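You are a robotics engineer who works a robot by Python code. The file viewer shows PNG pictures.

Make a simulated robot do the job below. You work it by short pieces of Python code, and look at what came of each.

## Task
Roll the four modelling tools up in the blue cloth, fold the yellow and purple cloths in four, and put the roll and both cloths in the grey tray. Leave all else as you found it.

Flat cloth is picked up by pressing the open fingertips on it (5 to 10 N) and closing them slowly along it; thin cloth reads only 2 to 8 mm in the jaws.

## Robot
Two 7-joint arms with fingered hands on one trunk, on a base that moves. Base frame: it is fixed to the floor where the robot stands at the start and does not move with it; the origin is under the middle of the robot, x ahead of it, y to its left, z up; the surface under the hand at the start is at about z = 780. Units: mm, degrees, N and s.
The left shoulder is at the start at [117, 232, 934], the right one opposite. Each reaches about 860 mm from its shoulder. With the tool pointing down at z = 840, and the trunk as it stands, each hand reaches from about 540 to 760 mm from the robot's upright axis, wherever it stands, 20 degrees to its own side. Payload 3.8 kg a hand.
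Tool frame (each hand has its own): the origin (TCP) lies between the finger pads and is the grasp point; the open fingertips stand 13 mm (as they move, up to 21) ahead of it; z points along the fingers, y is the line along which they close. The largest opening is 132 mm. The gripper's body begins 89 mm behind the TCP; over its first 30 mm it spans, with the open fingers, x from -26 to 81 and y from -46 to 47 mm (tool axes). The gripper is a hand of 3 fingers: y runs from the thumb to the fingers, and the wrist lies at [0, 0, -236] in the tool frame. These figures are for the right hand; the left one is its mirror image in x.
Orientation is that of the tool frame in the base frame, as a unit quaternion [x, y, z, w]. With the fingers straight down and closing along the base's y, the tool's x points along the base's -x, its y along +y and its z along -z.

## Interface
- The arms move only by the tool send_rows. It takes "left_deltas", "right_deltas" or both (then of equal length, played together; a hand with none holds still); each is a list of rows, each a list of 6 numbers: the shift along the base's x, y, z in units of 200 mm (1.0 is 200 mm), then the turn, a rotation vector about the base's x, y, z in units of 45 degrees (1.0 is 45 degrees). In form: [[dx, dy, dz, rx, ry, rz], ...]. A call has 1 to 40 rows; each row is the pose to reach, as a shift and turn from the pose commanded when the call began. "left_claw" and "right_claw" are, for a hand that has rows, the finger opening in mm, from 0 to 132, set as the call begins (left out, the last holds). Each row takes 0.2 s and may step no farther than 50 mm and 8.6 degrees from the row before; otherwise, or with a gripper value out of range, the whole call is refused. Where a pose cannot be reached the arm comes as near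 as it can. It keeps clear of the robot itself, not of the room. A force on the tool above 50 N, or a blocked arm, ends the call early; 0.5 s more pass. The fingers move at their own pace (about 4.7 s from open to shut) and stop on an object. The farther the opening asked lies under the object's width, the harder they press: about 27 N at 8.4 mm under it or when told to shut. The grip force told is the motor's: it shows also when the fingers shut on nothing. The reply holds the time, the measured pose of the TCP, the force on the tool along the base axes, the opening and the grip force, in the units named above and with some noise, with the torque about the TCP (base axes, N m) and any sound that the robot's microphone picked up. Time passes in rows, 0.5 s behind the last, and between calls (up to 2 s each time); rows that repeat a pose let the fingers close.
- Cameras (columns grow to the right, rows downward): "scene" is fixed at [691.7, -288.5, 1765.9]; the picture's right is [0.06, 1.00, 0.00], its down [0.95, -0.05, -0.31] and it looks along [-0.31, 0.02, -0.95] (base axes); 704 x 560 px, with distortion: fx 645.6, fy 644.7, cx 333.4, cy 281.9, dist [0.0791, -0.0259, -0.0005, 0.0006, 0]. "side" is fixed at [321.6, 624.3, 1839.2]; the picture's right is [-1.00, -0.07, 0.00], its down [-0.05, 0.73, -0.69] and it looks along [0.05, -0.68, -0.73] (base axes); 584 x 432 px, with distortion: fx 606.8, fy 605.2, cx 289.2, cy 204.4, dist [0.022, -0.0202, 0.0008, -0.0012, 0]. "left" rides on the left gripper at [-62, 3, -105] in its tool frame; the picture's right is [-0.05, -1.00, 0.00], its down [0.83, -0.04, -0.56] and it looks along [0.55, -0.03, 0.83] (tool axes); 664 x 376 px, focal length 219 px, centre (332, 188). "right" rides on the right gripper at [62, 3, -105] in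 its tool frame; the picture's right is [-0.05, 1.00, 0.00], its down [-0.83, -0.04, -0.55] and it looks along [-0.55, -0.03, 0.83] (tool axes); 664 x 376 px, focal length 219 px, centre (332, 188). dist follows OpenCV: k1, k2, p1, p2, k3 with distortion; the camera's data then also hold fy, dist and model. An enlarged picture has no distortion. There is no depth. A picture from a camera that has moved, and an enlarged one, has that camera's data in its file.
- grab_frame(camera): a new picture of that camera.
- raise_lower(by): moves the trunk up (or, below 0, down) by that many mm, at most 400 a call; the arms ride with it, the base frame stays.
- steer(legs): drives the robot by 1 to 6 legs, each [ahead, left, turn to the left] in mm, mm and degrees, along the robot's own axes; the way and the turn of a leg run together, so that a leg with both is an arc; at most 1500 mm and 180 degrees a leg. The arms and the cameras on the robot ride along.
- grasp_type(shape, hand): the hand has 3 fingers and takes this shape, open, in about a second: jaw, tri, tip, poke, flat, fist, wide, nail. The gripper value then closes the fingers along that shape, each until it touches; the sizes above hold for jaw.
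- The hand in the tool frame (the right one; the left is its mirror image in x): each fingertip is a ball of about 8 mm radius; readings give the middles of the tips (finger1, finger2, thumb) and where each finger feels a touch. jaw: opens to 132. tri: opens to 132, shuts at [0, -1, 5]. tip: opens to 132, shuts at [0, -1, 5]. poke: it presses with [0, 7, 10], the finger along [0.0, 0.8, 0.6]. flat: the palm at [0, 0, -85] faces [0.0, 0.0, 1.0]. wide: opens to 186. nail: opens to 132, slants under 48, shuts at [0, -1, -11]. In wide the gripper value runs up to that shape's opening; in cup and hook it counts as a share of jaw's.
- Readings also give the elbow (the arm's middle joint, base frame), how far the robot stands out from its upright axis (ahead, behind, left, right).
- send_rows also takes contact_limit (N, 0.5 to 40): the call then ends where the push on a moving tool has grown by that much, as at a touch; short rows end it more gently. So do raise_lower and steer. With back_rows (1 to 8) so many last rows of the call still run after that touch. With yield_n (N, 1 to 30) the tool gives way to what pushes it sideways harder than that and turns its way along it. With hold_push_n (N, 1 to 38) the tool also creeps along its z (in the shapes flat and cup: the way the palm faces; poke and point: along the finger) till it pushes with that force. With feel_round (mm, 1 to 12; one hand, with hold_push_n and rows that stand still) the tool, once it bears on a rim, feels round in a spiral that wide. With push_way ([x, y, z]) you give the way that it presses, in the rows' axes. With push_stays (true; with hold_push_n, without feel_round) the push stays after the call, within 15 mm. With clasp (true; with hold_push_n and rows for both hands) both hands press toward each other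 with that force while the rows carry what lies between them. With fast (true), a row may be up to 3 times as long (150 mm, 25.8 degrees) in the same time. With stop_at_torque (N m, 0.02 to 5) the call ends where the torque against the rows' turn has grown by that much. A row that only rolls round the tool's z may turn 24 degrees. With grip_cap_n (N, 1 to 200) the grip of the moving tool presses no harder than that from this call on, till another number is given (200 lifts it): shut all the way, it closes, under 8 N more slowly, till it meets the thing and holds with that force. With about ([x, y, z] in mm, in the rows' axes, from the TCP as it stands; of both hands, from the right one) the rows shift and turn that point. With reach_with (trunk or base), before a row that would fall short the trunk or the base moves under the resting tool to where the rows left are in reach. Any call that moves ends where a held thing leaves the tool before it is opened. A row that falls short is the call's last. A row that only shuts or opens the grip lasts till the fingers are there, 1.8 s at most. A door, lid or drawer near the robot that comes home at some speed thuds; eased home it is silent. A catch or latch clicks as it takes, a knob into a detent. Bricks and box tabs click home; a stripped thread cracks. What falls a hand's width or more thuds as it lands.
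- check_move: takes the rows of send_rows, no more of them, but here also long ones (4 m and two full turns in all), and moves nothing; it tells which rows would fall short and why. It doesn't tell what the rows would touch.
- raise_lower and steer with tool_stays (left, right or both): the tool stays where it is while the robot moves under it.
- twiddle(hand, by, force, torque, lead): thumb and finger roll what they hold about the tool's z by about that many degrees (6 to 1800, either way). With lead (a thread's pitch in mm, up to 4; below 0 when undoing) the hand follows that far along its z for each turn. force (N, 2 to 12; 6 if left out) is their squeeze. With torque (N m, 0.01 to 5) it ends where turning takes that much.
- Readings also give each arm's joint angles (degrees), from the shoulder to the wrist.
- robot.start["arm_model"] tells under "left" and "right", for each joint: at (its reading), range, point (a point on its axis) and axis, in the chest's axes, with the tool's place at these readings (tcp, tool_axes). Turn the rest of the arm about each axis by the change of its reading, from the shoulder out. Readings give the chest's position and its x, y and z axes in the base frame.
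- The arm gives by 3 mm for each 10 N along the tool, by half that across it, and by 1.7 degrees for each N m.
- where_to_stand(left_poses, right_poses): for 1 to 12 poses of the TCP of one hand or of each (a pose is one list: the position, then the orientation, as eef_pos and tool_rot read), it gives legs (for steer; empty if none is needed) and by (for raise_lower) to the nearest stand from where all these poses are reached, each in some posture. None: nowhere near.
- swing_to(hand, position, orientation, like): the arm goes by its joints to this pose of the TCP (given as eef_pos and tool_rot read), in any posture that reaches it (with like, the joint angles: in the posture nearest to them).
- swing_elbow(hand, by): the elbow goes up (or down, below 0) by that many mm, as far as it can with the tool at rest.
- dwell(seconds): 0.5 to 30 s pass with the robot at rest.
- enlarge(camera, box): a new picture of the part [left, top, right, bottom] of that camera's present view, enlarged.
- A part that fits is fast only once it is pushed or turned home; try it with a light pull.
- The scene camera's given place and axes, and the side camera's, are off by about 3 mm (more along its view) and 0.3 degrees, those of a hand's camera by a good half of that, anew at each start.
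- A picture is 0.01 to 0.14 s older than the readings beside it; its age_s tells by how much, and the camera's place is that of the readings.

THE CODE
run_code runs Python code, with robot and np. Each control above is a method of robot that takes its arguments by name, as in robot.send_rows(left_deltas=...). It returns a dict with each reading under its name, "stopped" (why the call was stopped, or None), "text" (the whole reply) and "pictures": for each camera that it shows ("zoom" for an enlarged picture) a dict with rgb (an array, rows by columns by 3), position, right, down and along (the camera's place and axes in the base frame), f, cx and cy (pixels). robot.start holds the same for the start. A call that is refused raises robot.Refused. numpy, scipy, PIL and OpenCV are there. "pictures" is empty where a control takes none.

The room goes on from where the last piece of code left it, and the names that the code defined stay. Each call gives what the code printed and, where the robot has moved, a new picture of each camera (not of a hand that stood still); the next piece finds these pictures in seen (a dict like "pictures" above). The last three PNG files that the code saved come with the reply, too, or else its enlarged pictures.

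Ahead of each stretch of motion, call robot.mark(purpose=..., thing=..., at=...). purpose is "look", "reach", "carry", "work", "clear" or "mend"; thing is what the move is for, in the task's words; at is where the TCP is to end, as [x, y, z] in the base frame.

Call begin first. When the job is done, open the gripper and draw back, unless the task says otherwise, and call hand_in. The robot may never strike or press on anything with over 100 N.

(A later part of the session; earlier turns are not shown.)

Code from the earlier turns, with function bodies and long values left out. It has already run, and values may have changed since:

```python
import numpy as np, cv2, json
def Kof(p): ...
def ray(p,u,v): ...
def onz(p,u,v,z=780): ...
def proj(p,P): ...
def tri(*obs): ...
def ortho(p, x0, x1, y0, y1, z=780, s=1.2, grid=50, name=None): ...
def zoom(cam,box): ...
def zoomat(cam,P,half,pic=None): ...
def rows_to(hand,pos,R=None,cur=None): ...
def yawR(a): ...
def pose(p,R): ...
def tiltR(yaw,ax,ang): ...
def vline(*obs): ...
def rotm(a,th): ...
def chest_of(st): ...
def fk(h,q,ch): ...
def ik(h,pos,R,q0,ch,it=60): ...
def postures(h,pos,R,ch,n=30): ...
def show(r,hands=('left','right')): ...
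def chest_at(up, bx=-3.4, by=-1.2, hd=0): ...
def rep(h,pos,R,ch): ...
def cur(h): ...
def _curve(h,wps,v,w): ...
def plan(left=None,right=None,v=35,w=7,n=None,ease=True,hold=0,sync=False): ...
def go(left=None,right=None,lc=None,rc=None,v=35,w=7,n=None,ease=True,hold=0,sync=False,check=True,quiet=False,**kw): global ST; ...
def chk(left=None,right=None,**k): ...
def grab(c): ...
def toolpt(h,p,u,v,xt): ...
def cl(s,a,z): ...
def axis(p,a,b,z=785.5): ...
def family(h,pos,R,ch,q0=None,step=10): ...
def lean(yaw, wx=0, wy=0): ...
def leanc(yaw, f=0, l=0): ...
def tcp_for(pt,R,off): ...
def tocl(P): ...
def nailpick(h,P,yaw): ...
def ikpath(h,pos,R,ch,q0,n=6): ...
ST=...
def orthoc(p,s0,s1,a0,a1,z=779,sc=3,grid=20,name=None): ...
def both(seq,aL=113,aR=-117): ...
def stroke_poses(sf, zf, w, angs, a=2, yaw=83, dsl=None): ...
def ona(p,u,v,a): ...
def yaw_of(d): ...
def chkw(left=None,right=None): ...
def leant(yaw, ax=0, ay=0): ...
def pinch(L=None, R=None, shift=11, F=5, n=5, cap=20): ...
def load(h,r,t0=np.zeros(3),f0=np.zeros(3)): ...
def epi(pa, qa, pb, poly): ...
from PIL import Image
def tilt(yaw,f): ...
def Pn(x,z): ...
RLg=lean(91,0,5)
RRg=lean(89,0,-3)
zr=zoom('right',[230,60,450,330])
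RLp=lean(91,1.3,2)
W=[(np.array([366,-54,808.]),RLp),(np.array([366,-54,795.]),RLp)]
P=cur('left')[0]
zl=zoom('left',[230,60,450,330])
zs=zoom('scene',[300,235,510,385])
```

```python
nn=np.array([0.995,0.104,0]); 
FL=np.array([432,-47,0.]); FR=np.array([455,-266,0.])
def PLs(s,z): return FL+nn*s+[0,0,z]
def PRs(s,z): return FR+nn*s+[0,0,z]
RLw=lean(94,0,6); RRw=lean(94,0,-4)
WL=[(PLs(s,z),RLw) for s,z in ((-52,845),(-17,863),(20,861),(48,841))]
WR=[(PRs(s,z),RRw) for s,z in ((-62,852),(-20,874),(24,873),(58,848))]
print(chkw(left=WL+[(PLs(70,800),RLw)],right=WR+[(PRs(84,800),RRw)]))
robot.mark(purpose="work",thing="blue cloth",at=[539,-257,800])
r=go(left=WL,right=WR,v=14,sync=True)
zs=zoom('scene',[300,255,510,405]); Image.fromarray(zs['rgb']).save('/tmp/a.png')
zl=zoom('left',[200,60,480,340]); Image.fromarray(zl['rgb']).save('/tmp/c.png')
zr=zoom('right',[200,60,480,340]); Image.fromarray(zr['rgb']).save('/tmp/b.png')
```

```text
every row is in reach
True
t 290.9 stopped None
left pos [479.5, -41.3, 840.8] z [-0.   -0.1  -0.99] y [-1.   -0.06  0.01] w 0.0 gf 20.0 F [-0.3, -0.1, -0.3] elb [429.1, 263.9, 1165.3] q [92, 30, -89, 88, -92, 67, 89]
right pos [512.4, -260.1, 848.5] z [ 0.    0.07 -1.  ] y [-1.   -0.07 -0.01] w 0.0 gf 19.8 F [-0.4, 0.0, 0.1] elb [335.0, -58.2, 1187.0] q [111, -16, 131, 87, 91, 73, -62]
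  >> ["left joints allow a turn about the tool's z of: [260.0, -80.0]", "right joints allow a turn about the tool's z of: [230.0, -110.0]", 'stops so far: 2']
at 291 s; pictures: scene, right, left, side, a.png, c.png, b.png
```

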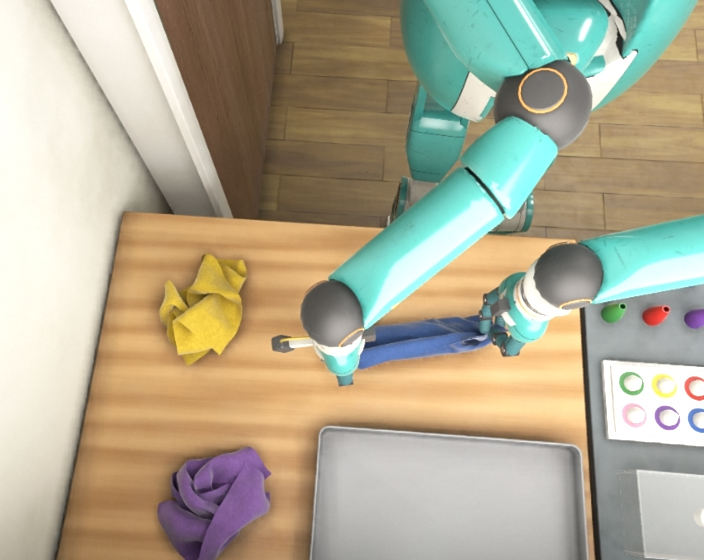

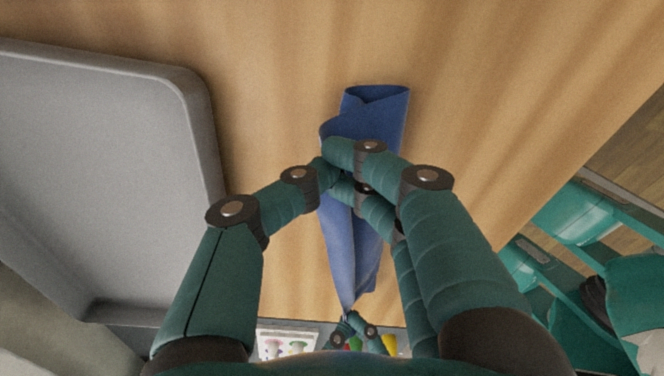

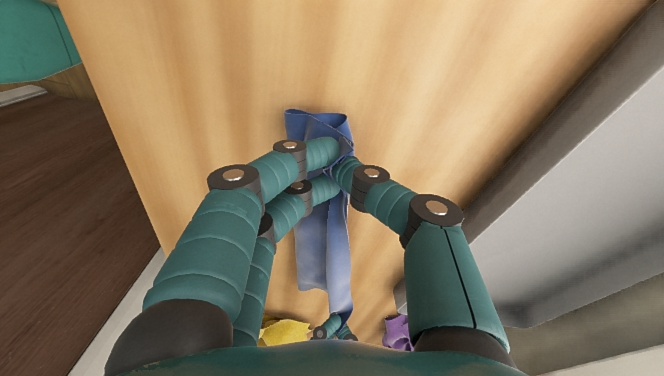

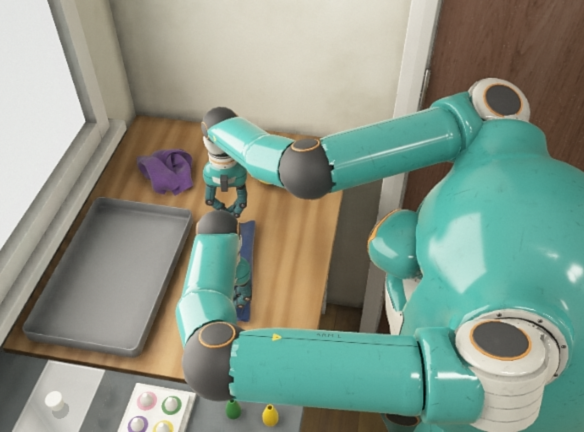

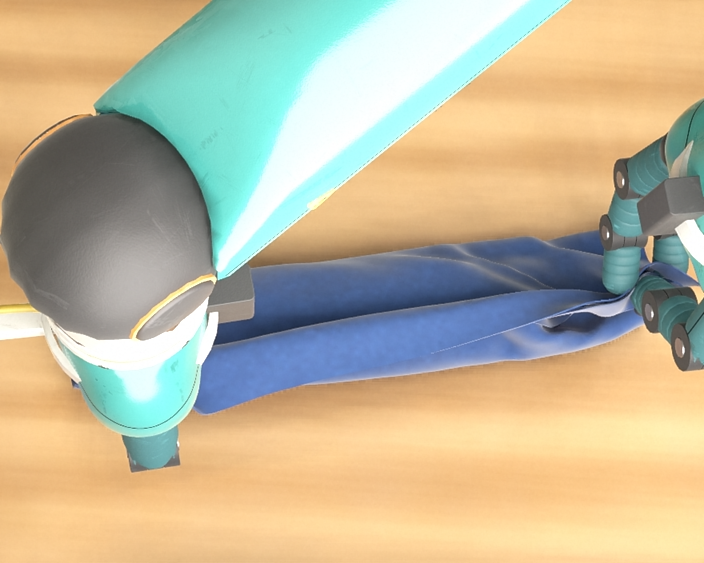

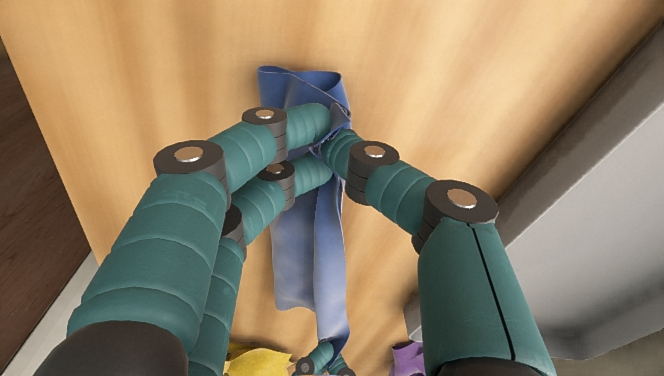

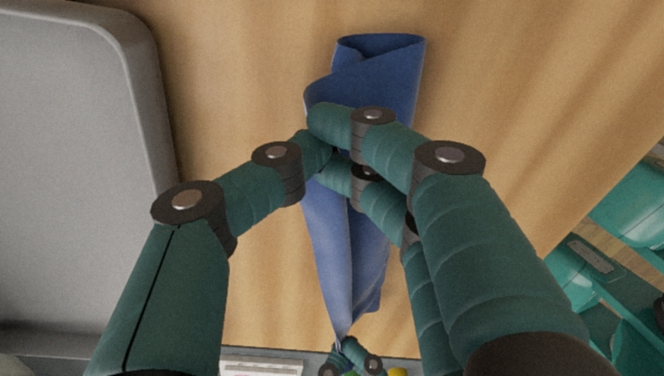

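```python
WL=[(PLs(s,z),RLw) for s,z in ((66,822),(76,801))]
WR=[(PRs(s,z),RRw) for s,z in ((79,825),(89,800))]
r=go(left=WL,right=WR,v=10,sync=True)
zs=zoom('scene',[300,275,510,425]); ortho(zs,400,590,-320,-10,z=790,s=3,grid=20,name='/tmp/a.png')
zl=zoom('left',[200,60,480,340]); Image.fromarray(zl['rgb']).save('/tmp/c.png')
zr=zoom('right',[200,60,480,340]); Image.fromarray(zr['rgb']).save('/tmp/b.png')
```

```text
t 292.8 stopped None
left pos [508.0, -39.8, 800.7] z [ 0.01 -0.11 -0.99] y [-1.   -0.07 -0.  ] w 0.0 gf 19.7 F [-0.4, -0.2, -0.2] elb [426.2, 255.0, 1137.9] q [88, 27, -90, 79, -93, 64, 83]
right pos [543.8, -256.7, 799.5] z [-0.01  0.07 -1.  ] y [-1.   -0.07  0.  ] w 0.0 gf 20.1 F [-0.5, -0.2, 0.2] elb [344.2, -87.0, 1152.8] q [103, -12, 130, 73, 91, 70, -54]
  >> ["left joints allow a turn about the tool's z of: [250.0, -90.0]", "right joints allow a turn about the tool's z of: [220.0, -120.0]", 'stops so far: 2']
at 293 s; pictures: scene, right, left, side, a.png, c.png, b.png
```

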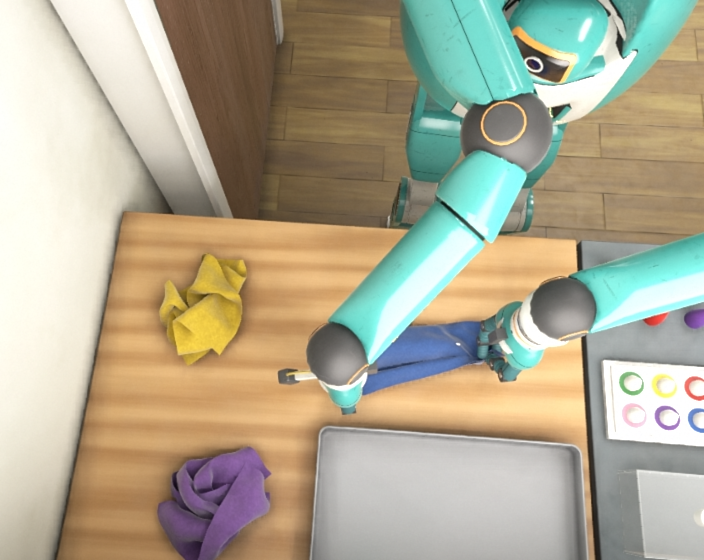

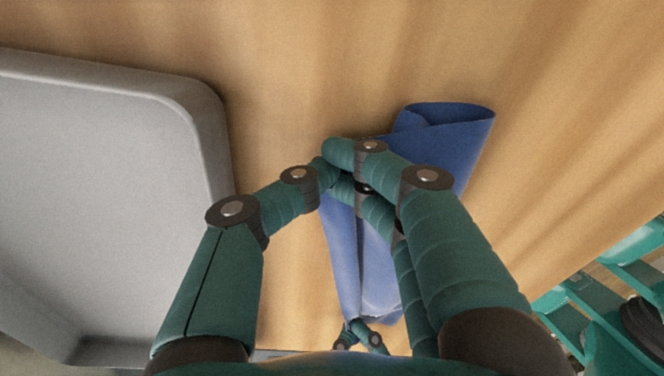

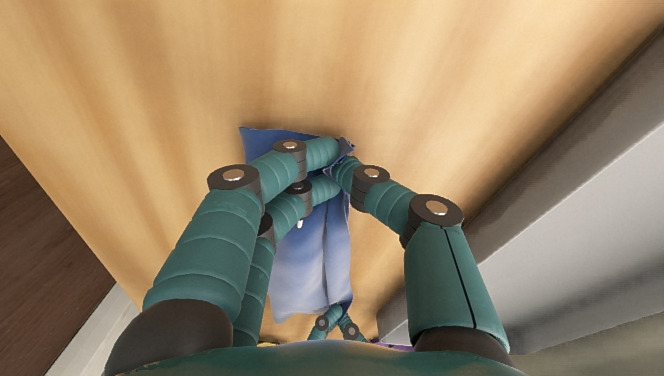

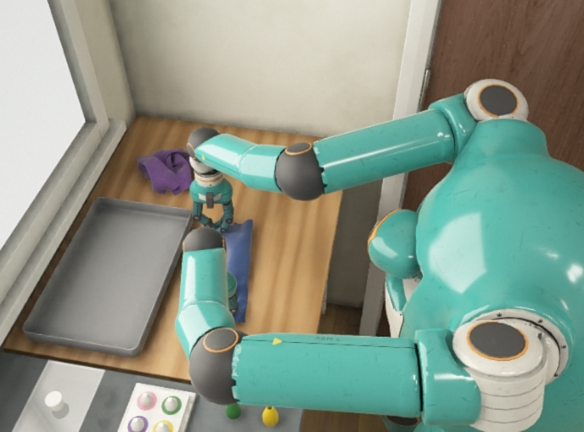

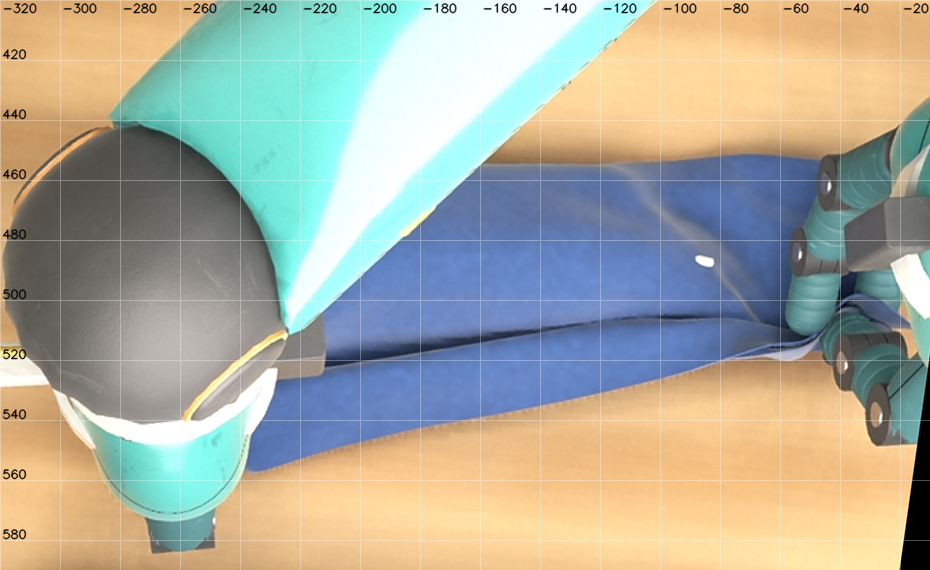

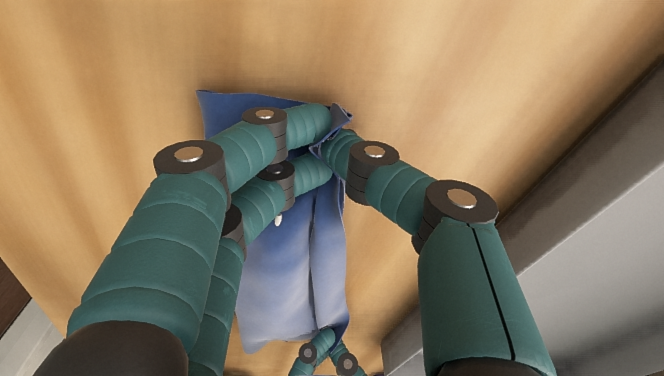

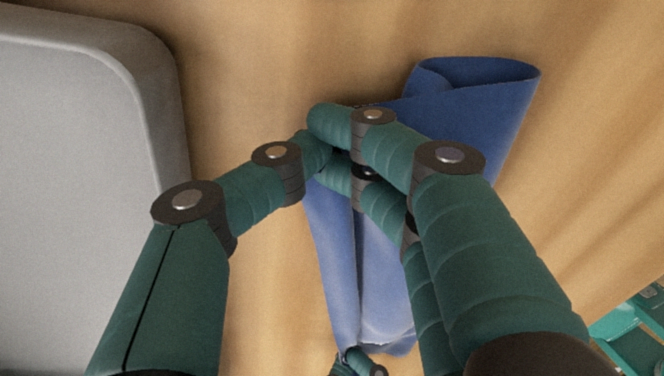

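```python
PL,RL=cur('left'); PR,RR=cur('right')
robot.mark(purpose="clear",thing="blue cloth",at=[520,-370,870])
r=go(left=[(PL+nn*5,RL)],right=[(PR+nn*5,RR)],lc=16,rc=16,n=4,quiet=True)
r=go(left=[(PL+nn*6+[0,4,30],RL),(np.array([492,20,868.]),lean(94,0,4))],right=[(PR+nn*6+[0,-4,30],RR),(np.array([505,-365,870.]),lean(90,0,-3))],v=30,sync=True)
zs=zoom('scene',[300,275,510,425]); ortho(zs,400,590,-320,-10,z=790,s=3,grid=20,name='/tmp/a.png')
zl=zoom('left',[240,120,440,340]); Image.fromarray(zl['rgb']).save('/tmp/c.png')
zr=zoom('right',[240,120,440,340]); Image.fromarray(zr['rgb']).save('/tmp/b.png')
```

```text
t 296.6 stopped None
left pos [492.2, 20.5, 868.7] z [-0.   -0.08 -1.  ] y [-1.   -0.07  0.01] w 15.5 gf 0.1 F [0.0, 0.0, -0.2] elb [428.1, 317.1, 1190.9] q [94, 40, -89, 96, -90, 69, 87]
right pos [505.0, -364.8, 870.6] z [ 0.01  0.05 -1.  ] y [-1.   -0.   -0.01] w 18.4 gf 0.0 F [0.2, -0.2, 0.2] elb [359.0, -130.1, 1194.9] q [108, -3, 127, 83, 88, 75, -66]
  >> ["left joints allow a turn about the tool's z of: [250.0, -80.0]", "right joints allow a turn about the tool's z of: [230.0, -110.0]", 'stops so far: 2']
at 297 s; pictures: scene, right, left, side, a.png, c.png, b.png
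```

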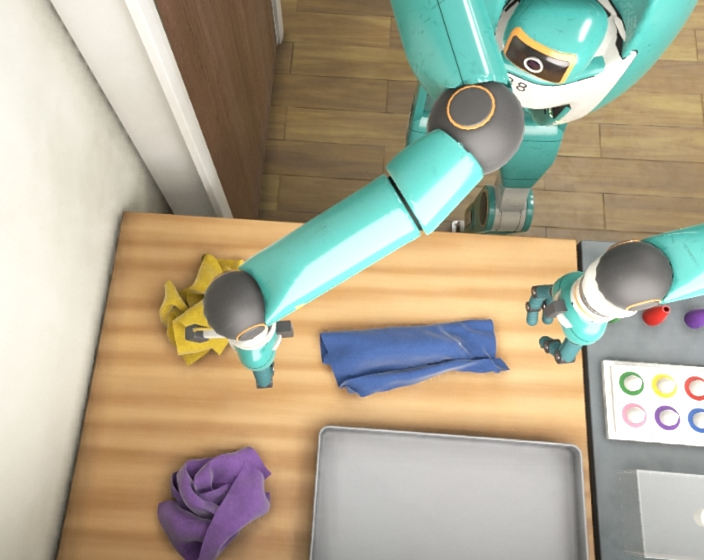

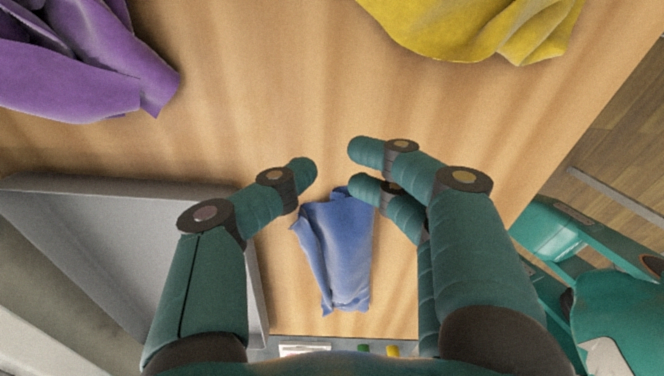

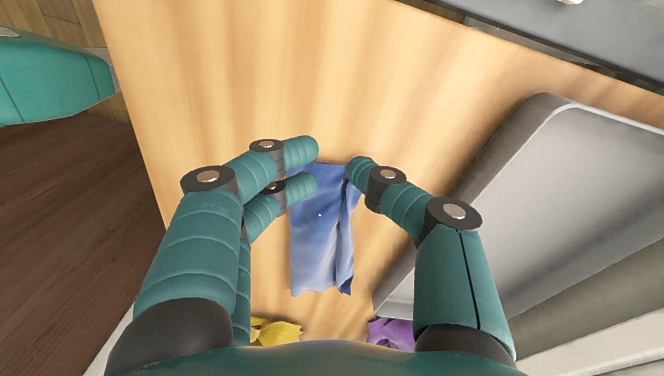

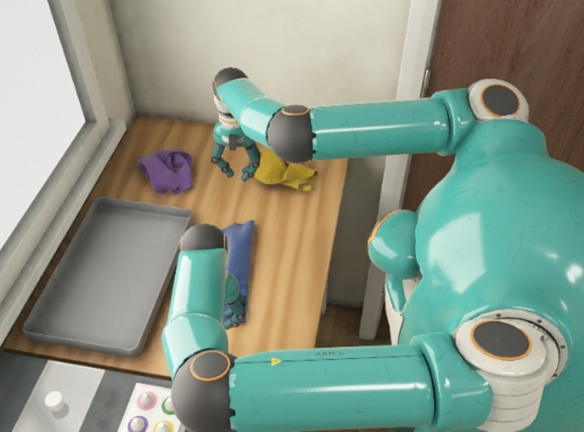

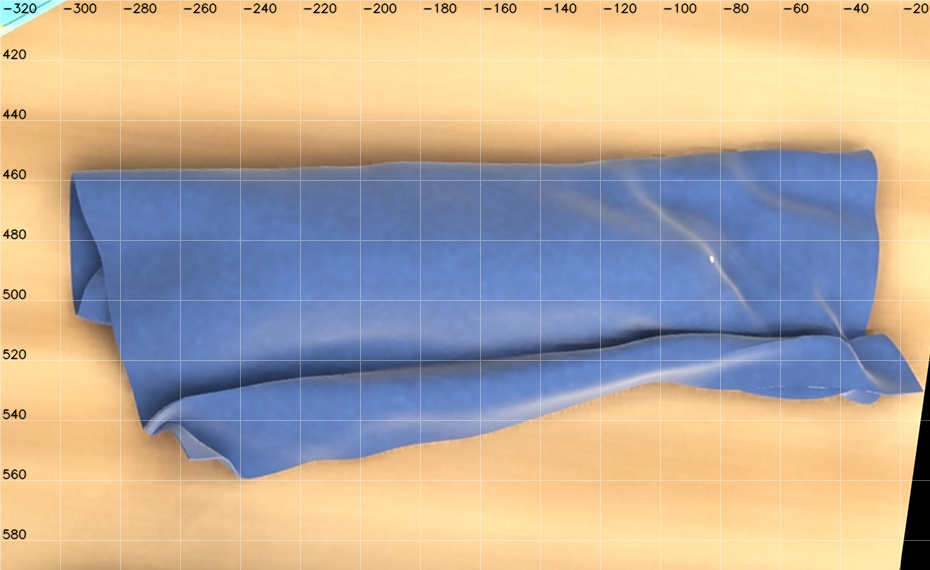

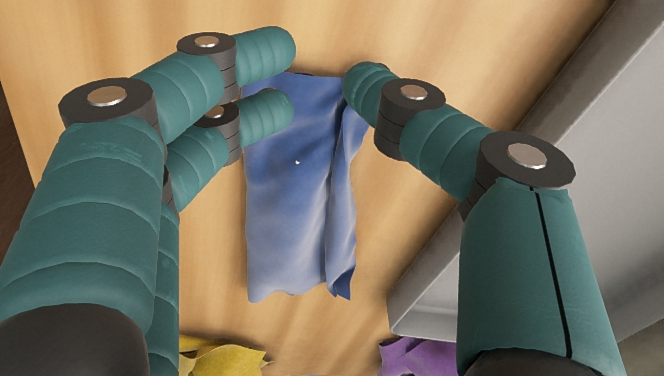

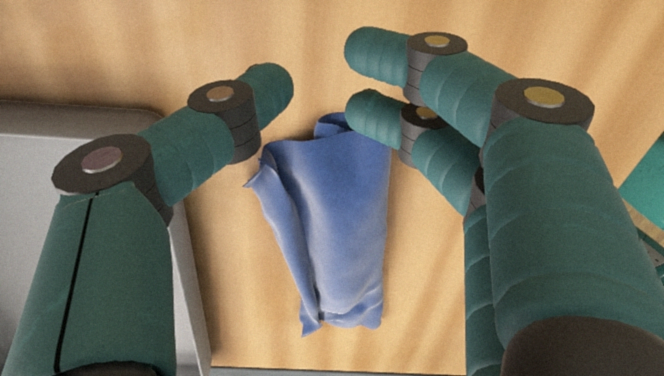

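```python
RLe=lean(91,0.7,2); RRe=lean(91,0.7,-2)
A=np.array([480,-52,795.]); B=np.array([486,-264,795.])
WL=[(A+[0,6,35],RLe),(A,RLe)]; WR=[(B+[0,-6,35],RRe),(B,RRe)]
print(chkw(left=WL+[(A+[0,0,60],RLe),(np.array([590,-45,800.]),lean(83,0,2))],right=WR+[(B+[0,0,60],RRe),(np.array([562,-257,800.]),lean(83,0,-2))]))
robot.mark(purpose="reach",thing="roll",at=[486,-264,792])
r=go(left=[(A+[0,8,45],RLe),(A+[0,0,22],RLe)],right=[(B+[0,-8,45],RRe),(B+[0,0,22],RRe)],lc=54,rc=54,n=8,sync=True)
l=grab('left'); p=grab('right')
ortho(l,420,560,-130,-10,z=784,s=5,grid=10,name='/tmp/a.png')
ortho(p,420,570,-320,-200,z=784,s=5,grid=10,name='/tmp/b.png')
```

```text
every row is in reach
True
t 298.8 stopped None
left pos [480.2, -51.9, 816.4] z [-0.02 -0.03 -1.  ] y [-1.   -0.02  0.02] w 53.6 gf 0.0 F [0.0, 0.2, -0.2] elb [426.0, 231.1, 1152.0] q [92, 23, -91, 80, -91, 69, 85]
right pos [486.1, -264.1, 816.5] z [-0.01  0.04 -1.  ] y [-1.   -0.02  0.01] w 54.0 gf 0.1 F [-0.1, -0.1, 0.0] elb [331.3, -49.1, 1171.8] q [109, -18, 133, 91, 93, 69, -62]
  >> ["left joints allow a turn about the tool's z of: [250.0, -80.0]", "right joints allow a turn about the tool's z of: [230.0, -110.0]", 'stops so far: 2']
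at 299 s; pictures: scene, right, left, side, a.png, b.png
```

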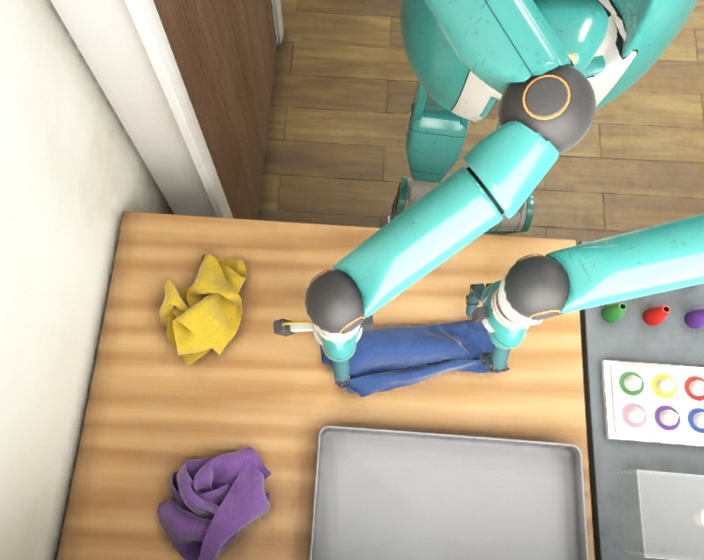

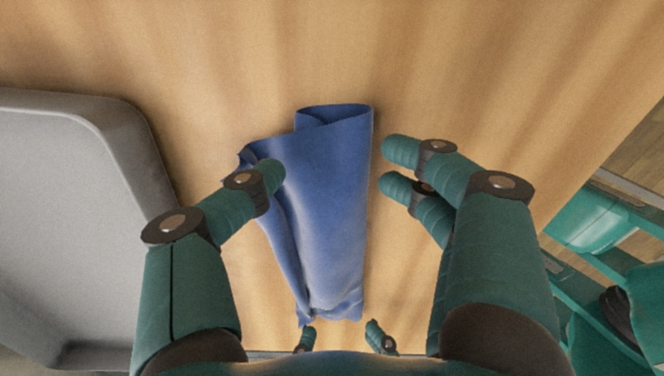

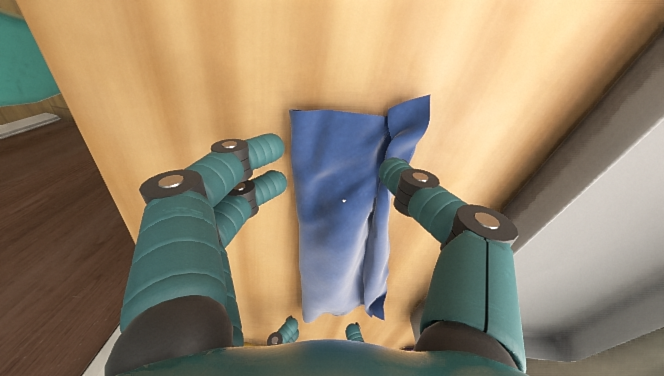

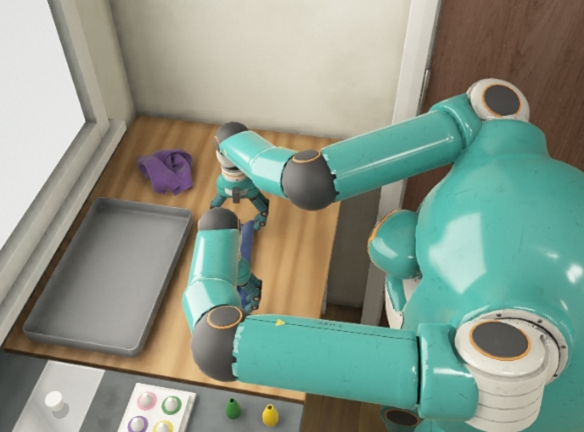

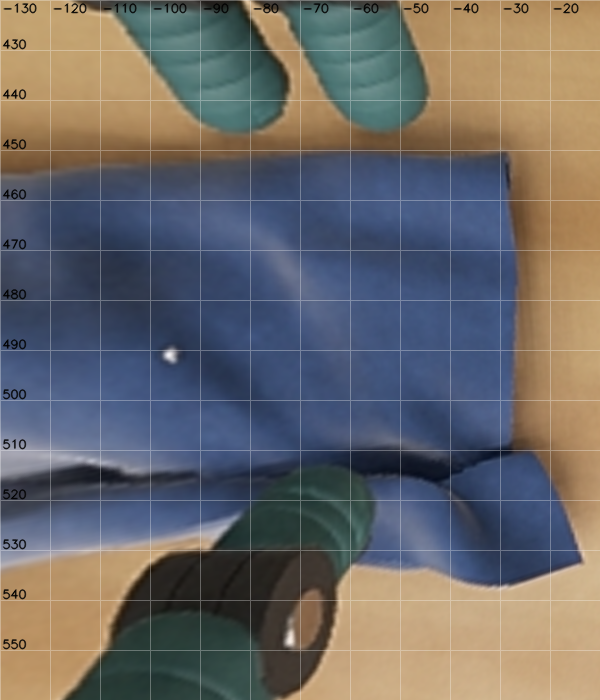

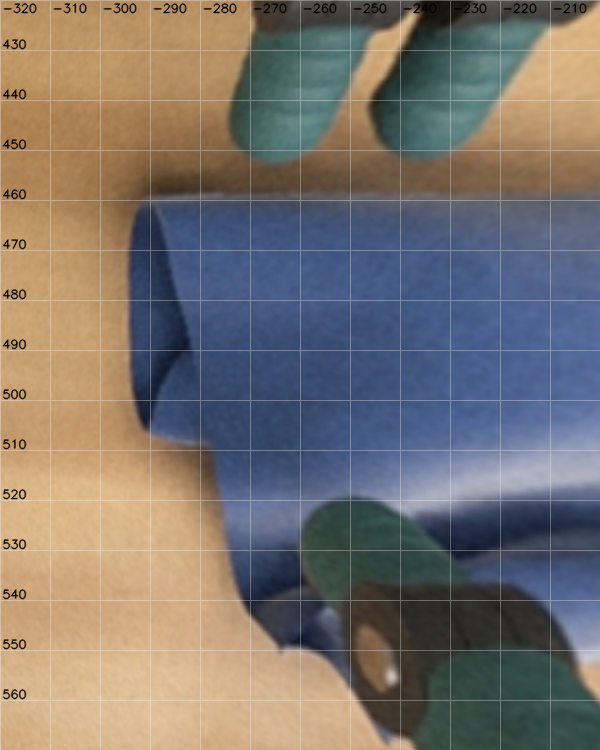

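```python
A=np.array([479,-51,795.]); B=np.array([485,-262,795.])
r=go(left=[(A,RLe)],right=[(B,RRe)],v=10,quiet=True)
r=go(left=[(A-[0,0,2],RLe)],right=[(B-[0,0,2],RRe)],n=3,hold_push_n=4,check=False)
PL=cur('left')[0]; PR=cur('right')[0]
r=go(left=[(PL+[2,0,0],RLe)],right=[(PR+[0,0,0],RRe)],lc=0,rc=0,n=10,ease=False,hold=3,hold_push_n=4,grip_cap_n=20,check=False)
print(ST['left_fingertips'],ST['right_fingertips'])
zs=zoom('scene',[300,275,510,425]); ortho(zs,400,590,-320,-10,z=790,s=3,grid=20,name='/tmp/a.png')
zl=zoom('left',[200,60,480,340]); Image.fromarray(zl['rgb']).save('/tmp/c.png')
zr=zoom('right',[200,60,480,340]); Image.fromarray(zr['rgb']).save('/tmp/b.png')
```

```text
t 301.0 stopped None
left pos [479.1, -51.7, 792.3] z [-0.01 -0.04 -1.  ] y [-1.   -0.02  0.01] w 54.0 gf 0.0 F [0.4, 1.1, 7.1] elb [422.9, 229.9, 1137.0] q [90, 22, -92, 79, -93, 67, 85]
right pos [485.2, -262.1, 790.4] z [-0.01  0.03 -1.  ] y [-1.   -0.02  0.01] w 54.4 gf 0.0 F [-0.5, 0.2, 4.8] elb [331.2, -52.8, 1157.1] q [106, -18, 133, 89, 95, 66, -62]
  >> ["left joints allow a turn about the tool's z of: [250.0, -90.0]", "right joints allow a turn about the tool's z of: [230.0, -110.0]", 'stops so far: 2']
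t 304.1 stopped None
left pos [480.6, -51.5, 792.9] z [-0.02 -0.04 -1.  ] y [-1.   -0.02  0.02] w 0.0 gf 20.1 F [0.4, -1.2, 3.1] elb [422.7, 229.0, 1137.0] q [90, 22, -92, 78, -93, 67, 84]
right pos [485.8, -261.4, 791.6] z [-0.01  0.04 -1.  ] y [-1.   -0.02  0.01] w 0.0 gf 20.2 F [0.4, 1.6, 4.6] elb [331.1, -52.0, 1158.0] q [106, -18, 133, 89, 95, 67, -61]
  >> ["left joints allow a turn about the tool's z of: [250.0, -90.0]", "right joints allow a turn about the tool's z of: [230.0, -110.0]", 'stops so far: 2']
[[-11.7, 4.9, 6.5], [12.1, 3.3, 6.2], [-0.1, -10.0, 3.6]] [[12.3, 5.0, 6.0], [-12.1, 5.1, 5.9], [0.2, -11.2, 4.7]]
at 305 s; pictures: scene, right, left, side, a.png, c.png, b.png
```

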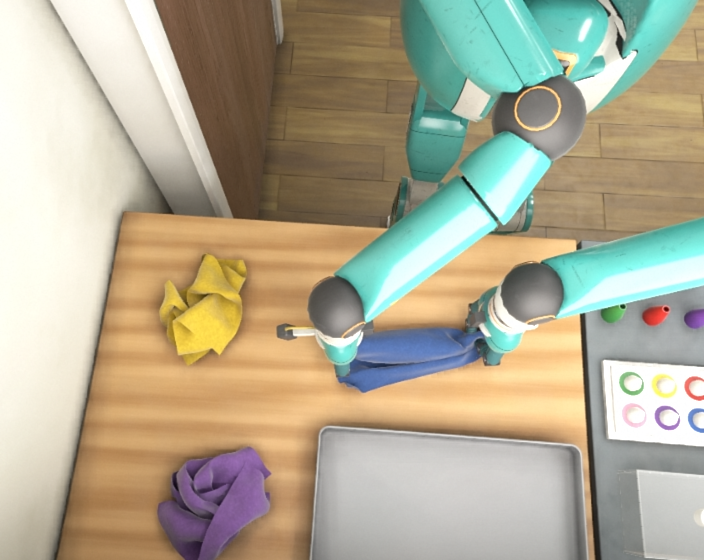

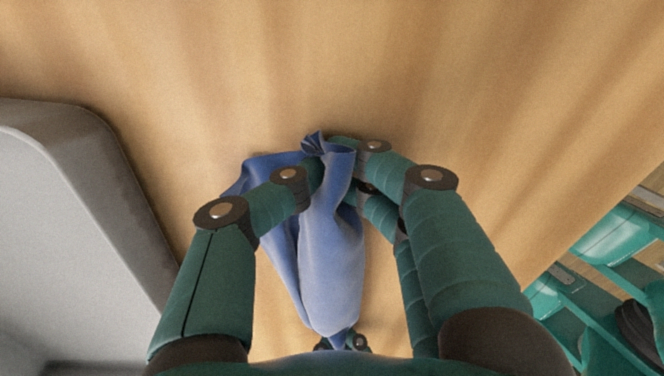

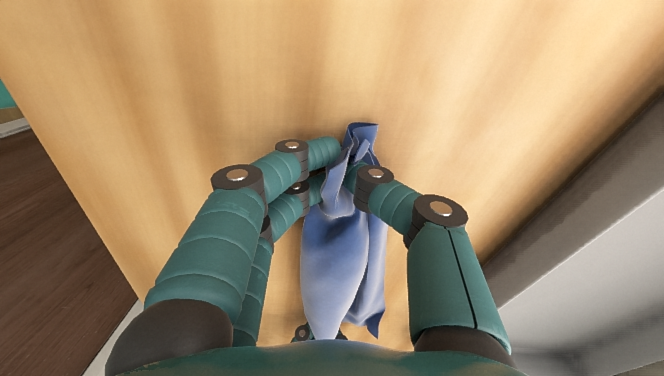

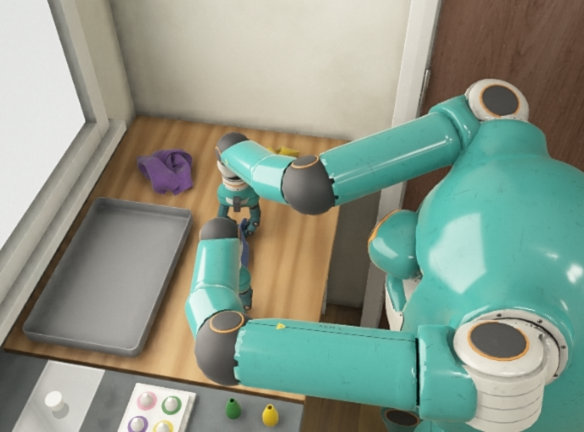

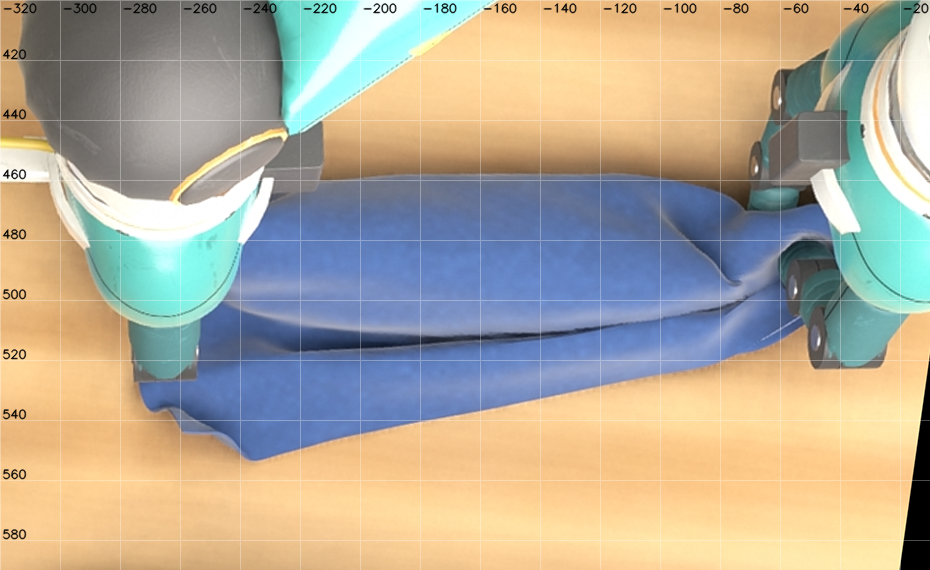

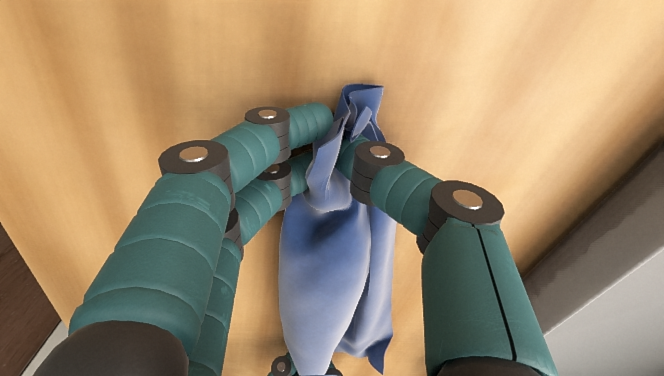

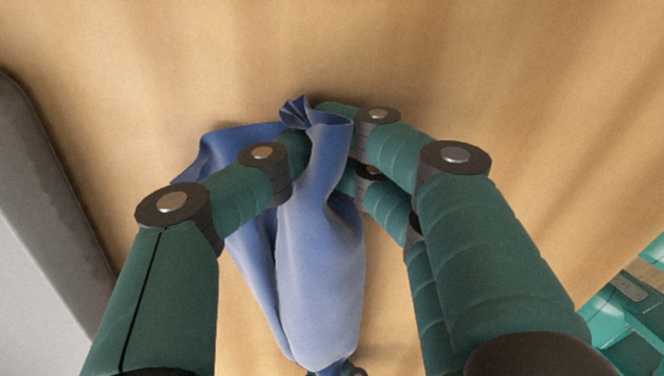

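```python
PL=cur('left')[0]; PR=cur('right')[0]
robot.mark(purpose="carry",thing="roll",at=[562,-257,797])
r=go(left=[(PL+[0,1,25],RLe),(PL+[4,1,62],RLe)],right=[(PR+[0,-1,25],RRe),(PR+[0,-1,63],RRe)],v=12,sync=True)
zs=zoom('scene',[300,275,510,425]); ortho(zs,400,590,-320,-10,z=840,s=3,grid=20,name='/tmp/a.png')
zl=zoom('left',[200,60,480,370]); Image.fromarray(zl['rgb']).save('/tmp/c.png')
zr=zoom('right',[200,60,480,370]); Image.fromarray(zr['rgb']).save('/tmp/b.png')
```

```text
t 306.5 stopped None
left pos [484.6, -50.1, 853.8] z [-0.02 -0.03 -1.  ] y [-1.   -0.02  0.02] w 0.0 gf 19.4 F [-0.1, -0.9, -0.7] elb [428.9, 238.9, 1173.0] q [95, 26, -88, 82, -89, 72, 85]
right pos [484.8, -262.4, 852.4] z [-0.02  0.04 -1.  ] y [-1.   -0.02  0.02] w 0.0 gf 20.0 F [-0.2, 1.1, -0.8] elb [327.1, -40.0, 1188.9] q [113, -19, 131, 94, 92, 73, -62]
  >> ["left joints allow a turn about the tool's z of: [250.0, -90.0]", "right joints allow a turn about the tool's z of: [230.0, -110.0]", 'stops so far: 2']
at 307 s; pictures: scene, right, left, side, a.png, c.png, b.png
```

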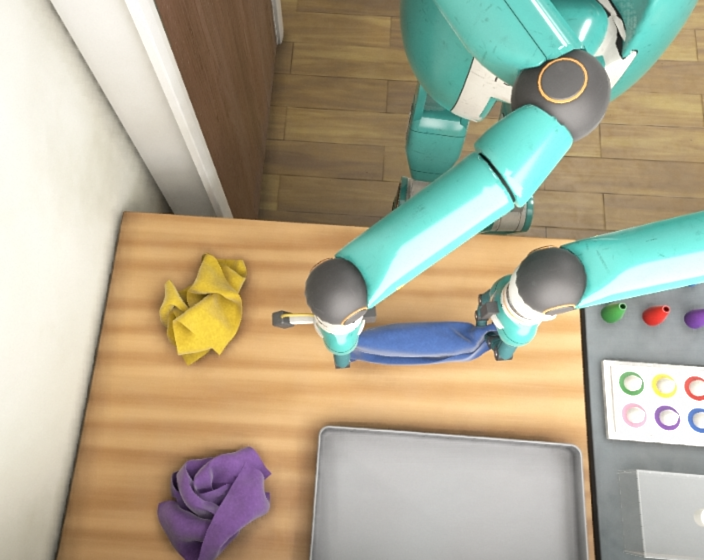

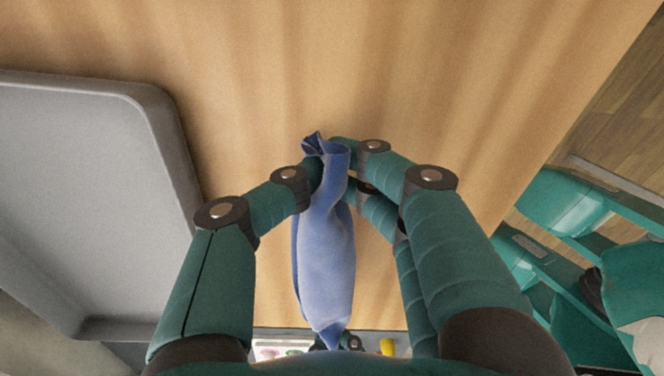

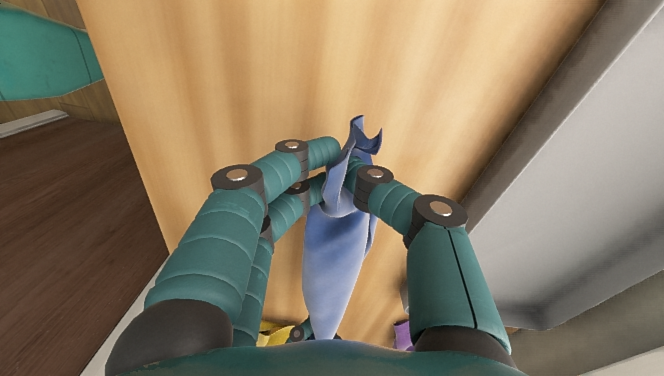

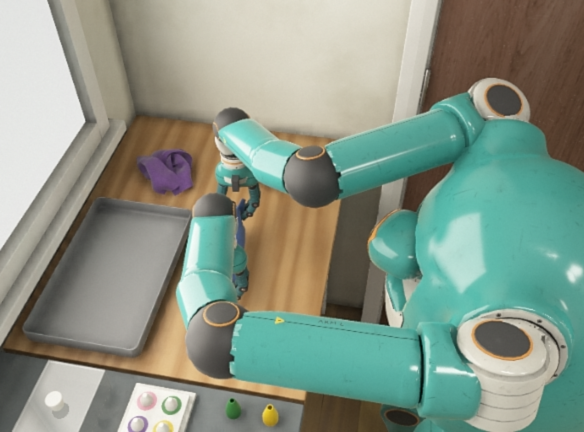

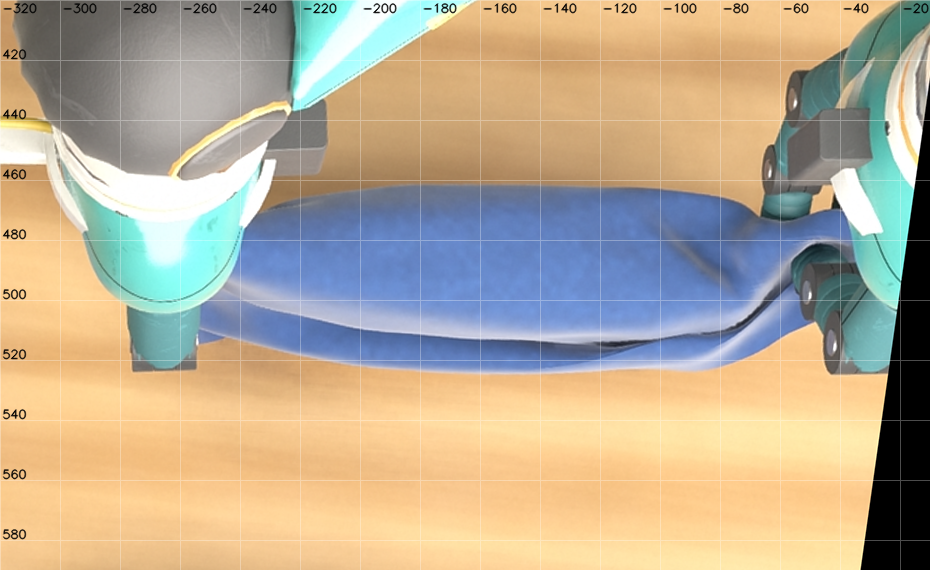

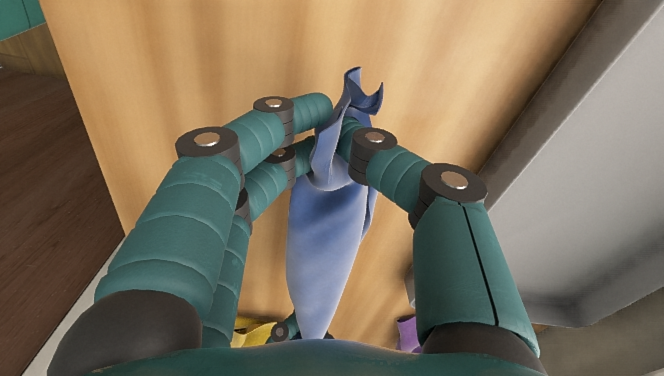

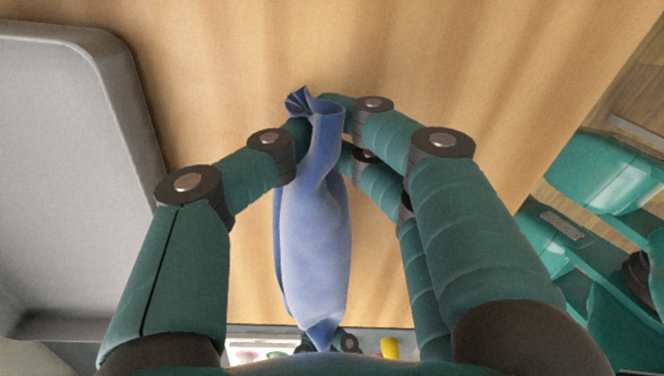

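```python
RLf=lean(83,0.7,2); RRf=lean(83,0.7,-2)
WL=[(np.array([500,-50,826.]),lean(89,0.7,2)),(np.array([535,-51,809.]),lean(86,0.7,2)),(np.array([562,-52,802.]),RLf),(np.array([574,-52.5,796.]),RLf)]
WR=[(np.array([492,-262,827.]),lean(89,0.7,-2)),(np.array([516,-262,810.]),lean(86,0.7,-2)),(np.array([537,-262,802.]),RRf),(np.array([548,-262.5,795.5]),RRf)]
print([round(float(np.linalg.norm(a[0]-b[0])),1) for a,b in zip(WL,WR)])
r=go(left=WL,right=WR,v=13,sync=True)
zs=zoom('scene',[300,305,510,455]); ortho(zs,460,650,-320,-10,z=790,s=3,grid=20,name='/tmp/a.png')
zl=zoom('left',[200,60,480,370]); Image.fromarray(zl['rgb']).save('/tmp/c.png')
zr=zoom('right',[200,60,480,370]); Image.fromarray(zr['rgb']).save('/tmp/b.png')
```

```text
[212.2, 211.9, 211.5, 211.6]
t 309.1 stopped None
left pos [573.6, -52.7, 796.3] z [-0.01 -0.03 -1.  ] y [-0.99  0.12  0.01] w 0.0 gf 19.7 F [-0.5, -0.3, 0.4] elb [411.9, 186.2, 1122.9] q [90, 14, -88, 48, -87, 71, 53]
right pos [547.9, -262.7, 795.6] z [-0.02  0.03 -1.  ] y [-0.99  0.12  0.02] w 0.0 gf 19.8 F [-0.6, 0.5, 0.7] elb [344.1, -89.0, 1147.1] q [102, -13, 128, 70, 89, 69, -41]
  >> ["left joints allow a turn about the tool's z of: [220.0, -120.0]", "right joints allow a turn about the tool's z of: [210.0, -130.0]", 'stops so far: 2']
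at 309 s; pictures: scene, right, left, side, a.png, c.png, b.png
```

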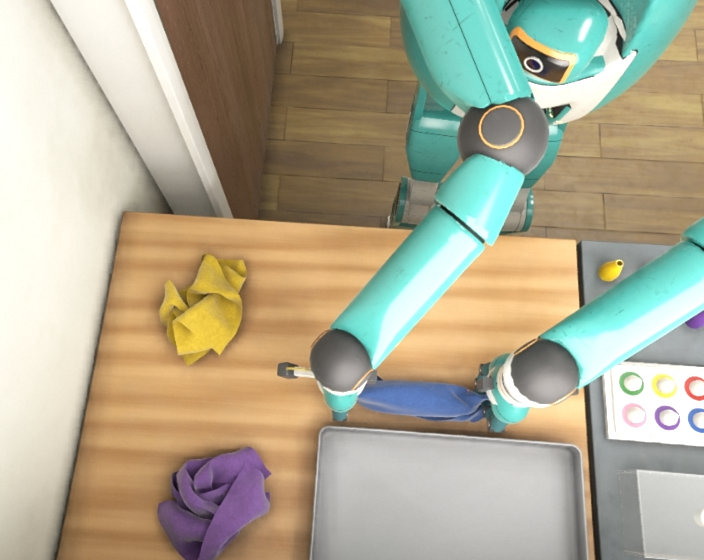

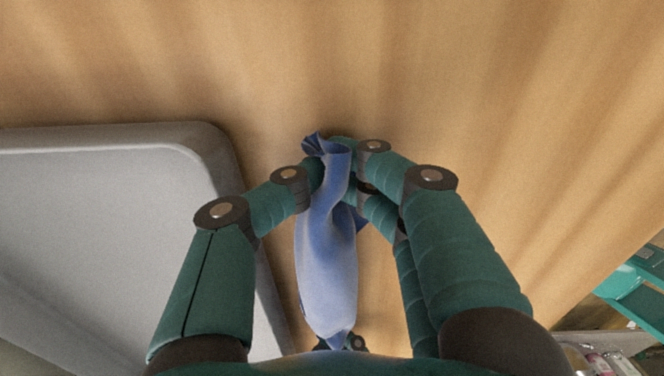

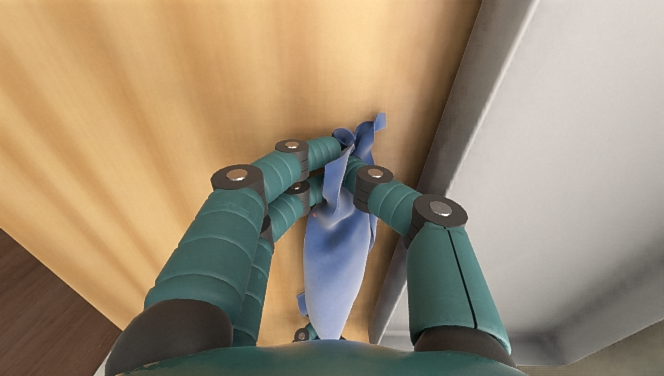

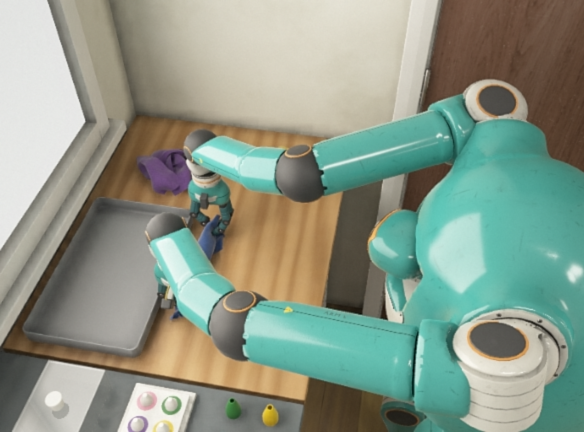

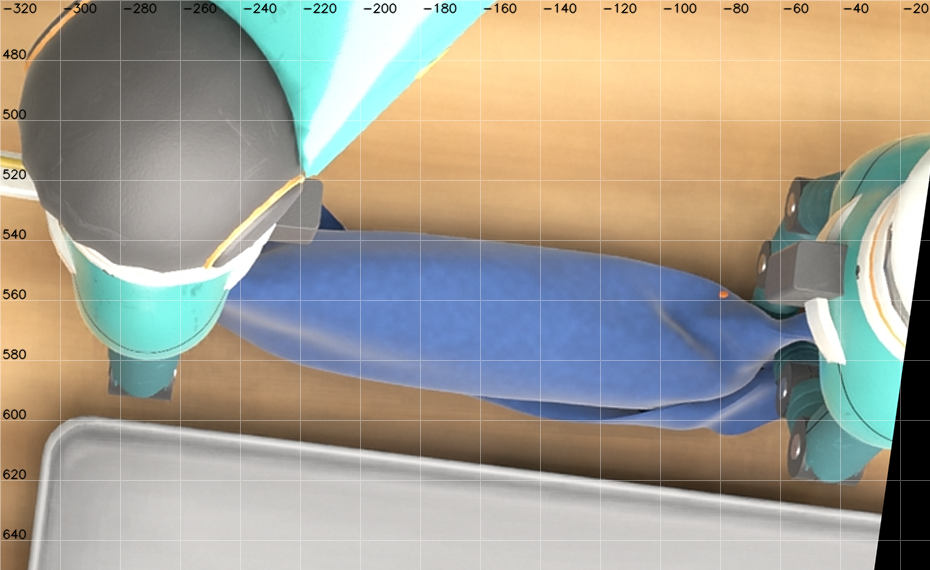

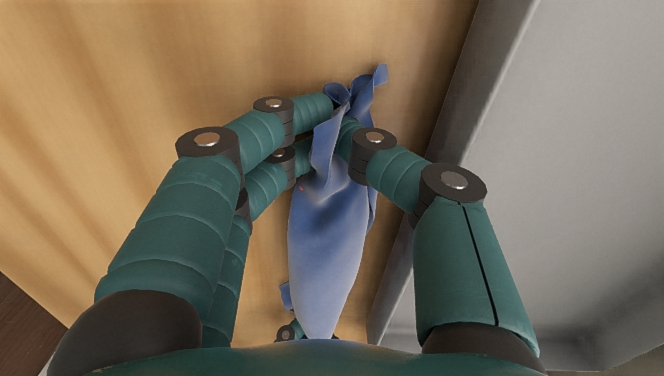

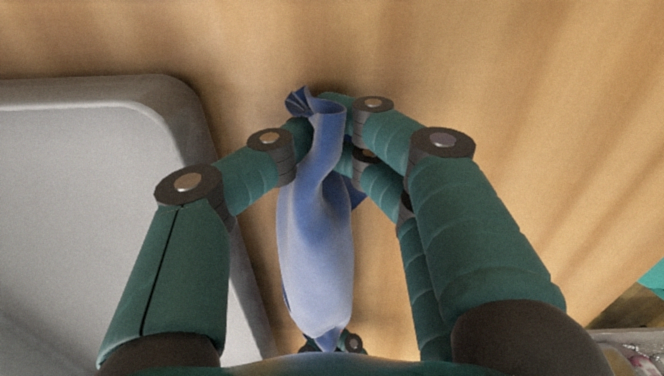

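```python
zy=zoom('scene',[140,245,270,372]); Image.fromarray(zy['rgb']).save('/tmp/a.png')
zys=zoom('side',[240,135,330,202]); Image.fromarray(zys['rgb']).save('/tmp/b.png')
ortho(zy,310,520,-570,-390,z=800,s=4.5,grid=20,name='/tmp/c.png')
```

```text
at 309 s; pictures: a.png, b.png, c.png
```

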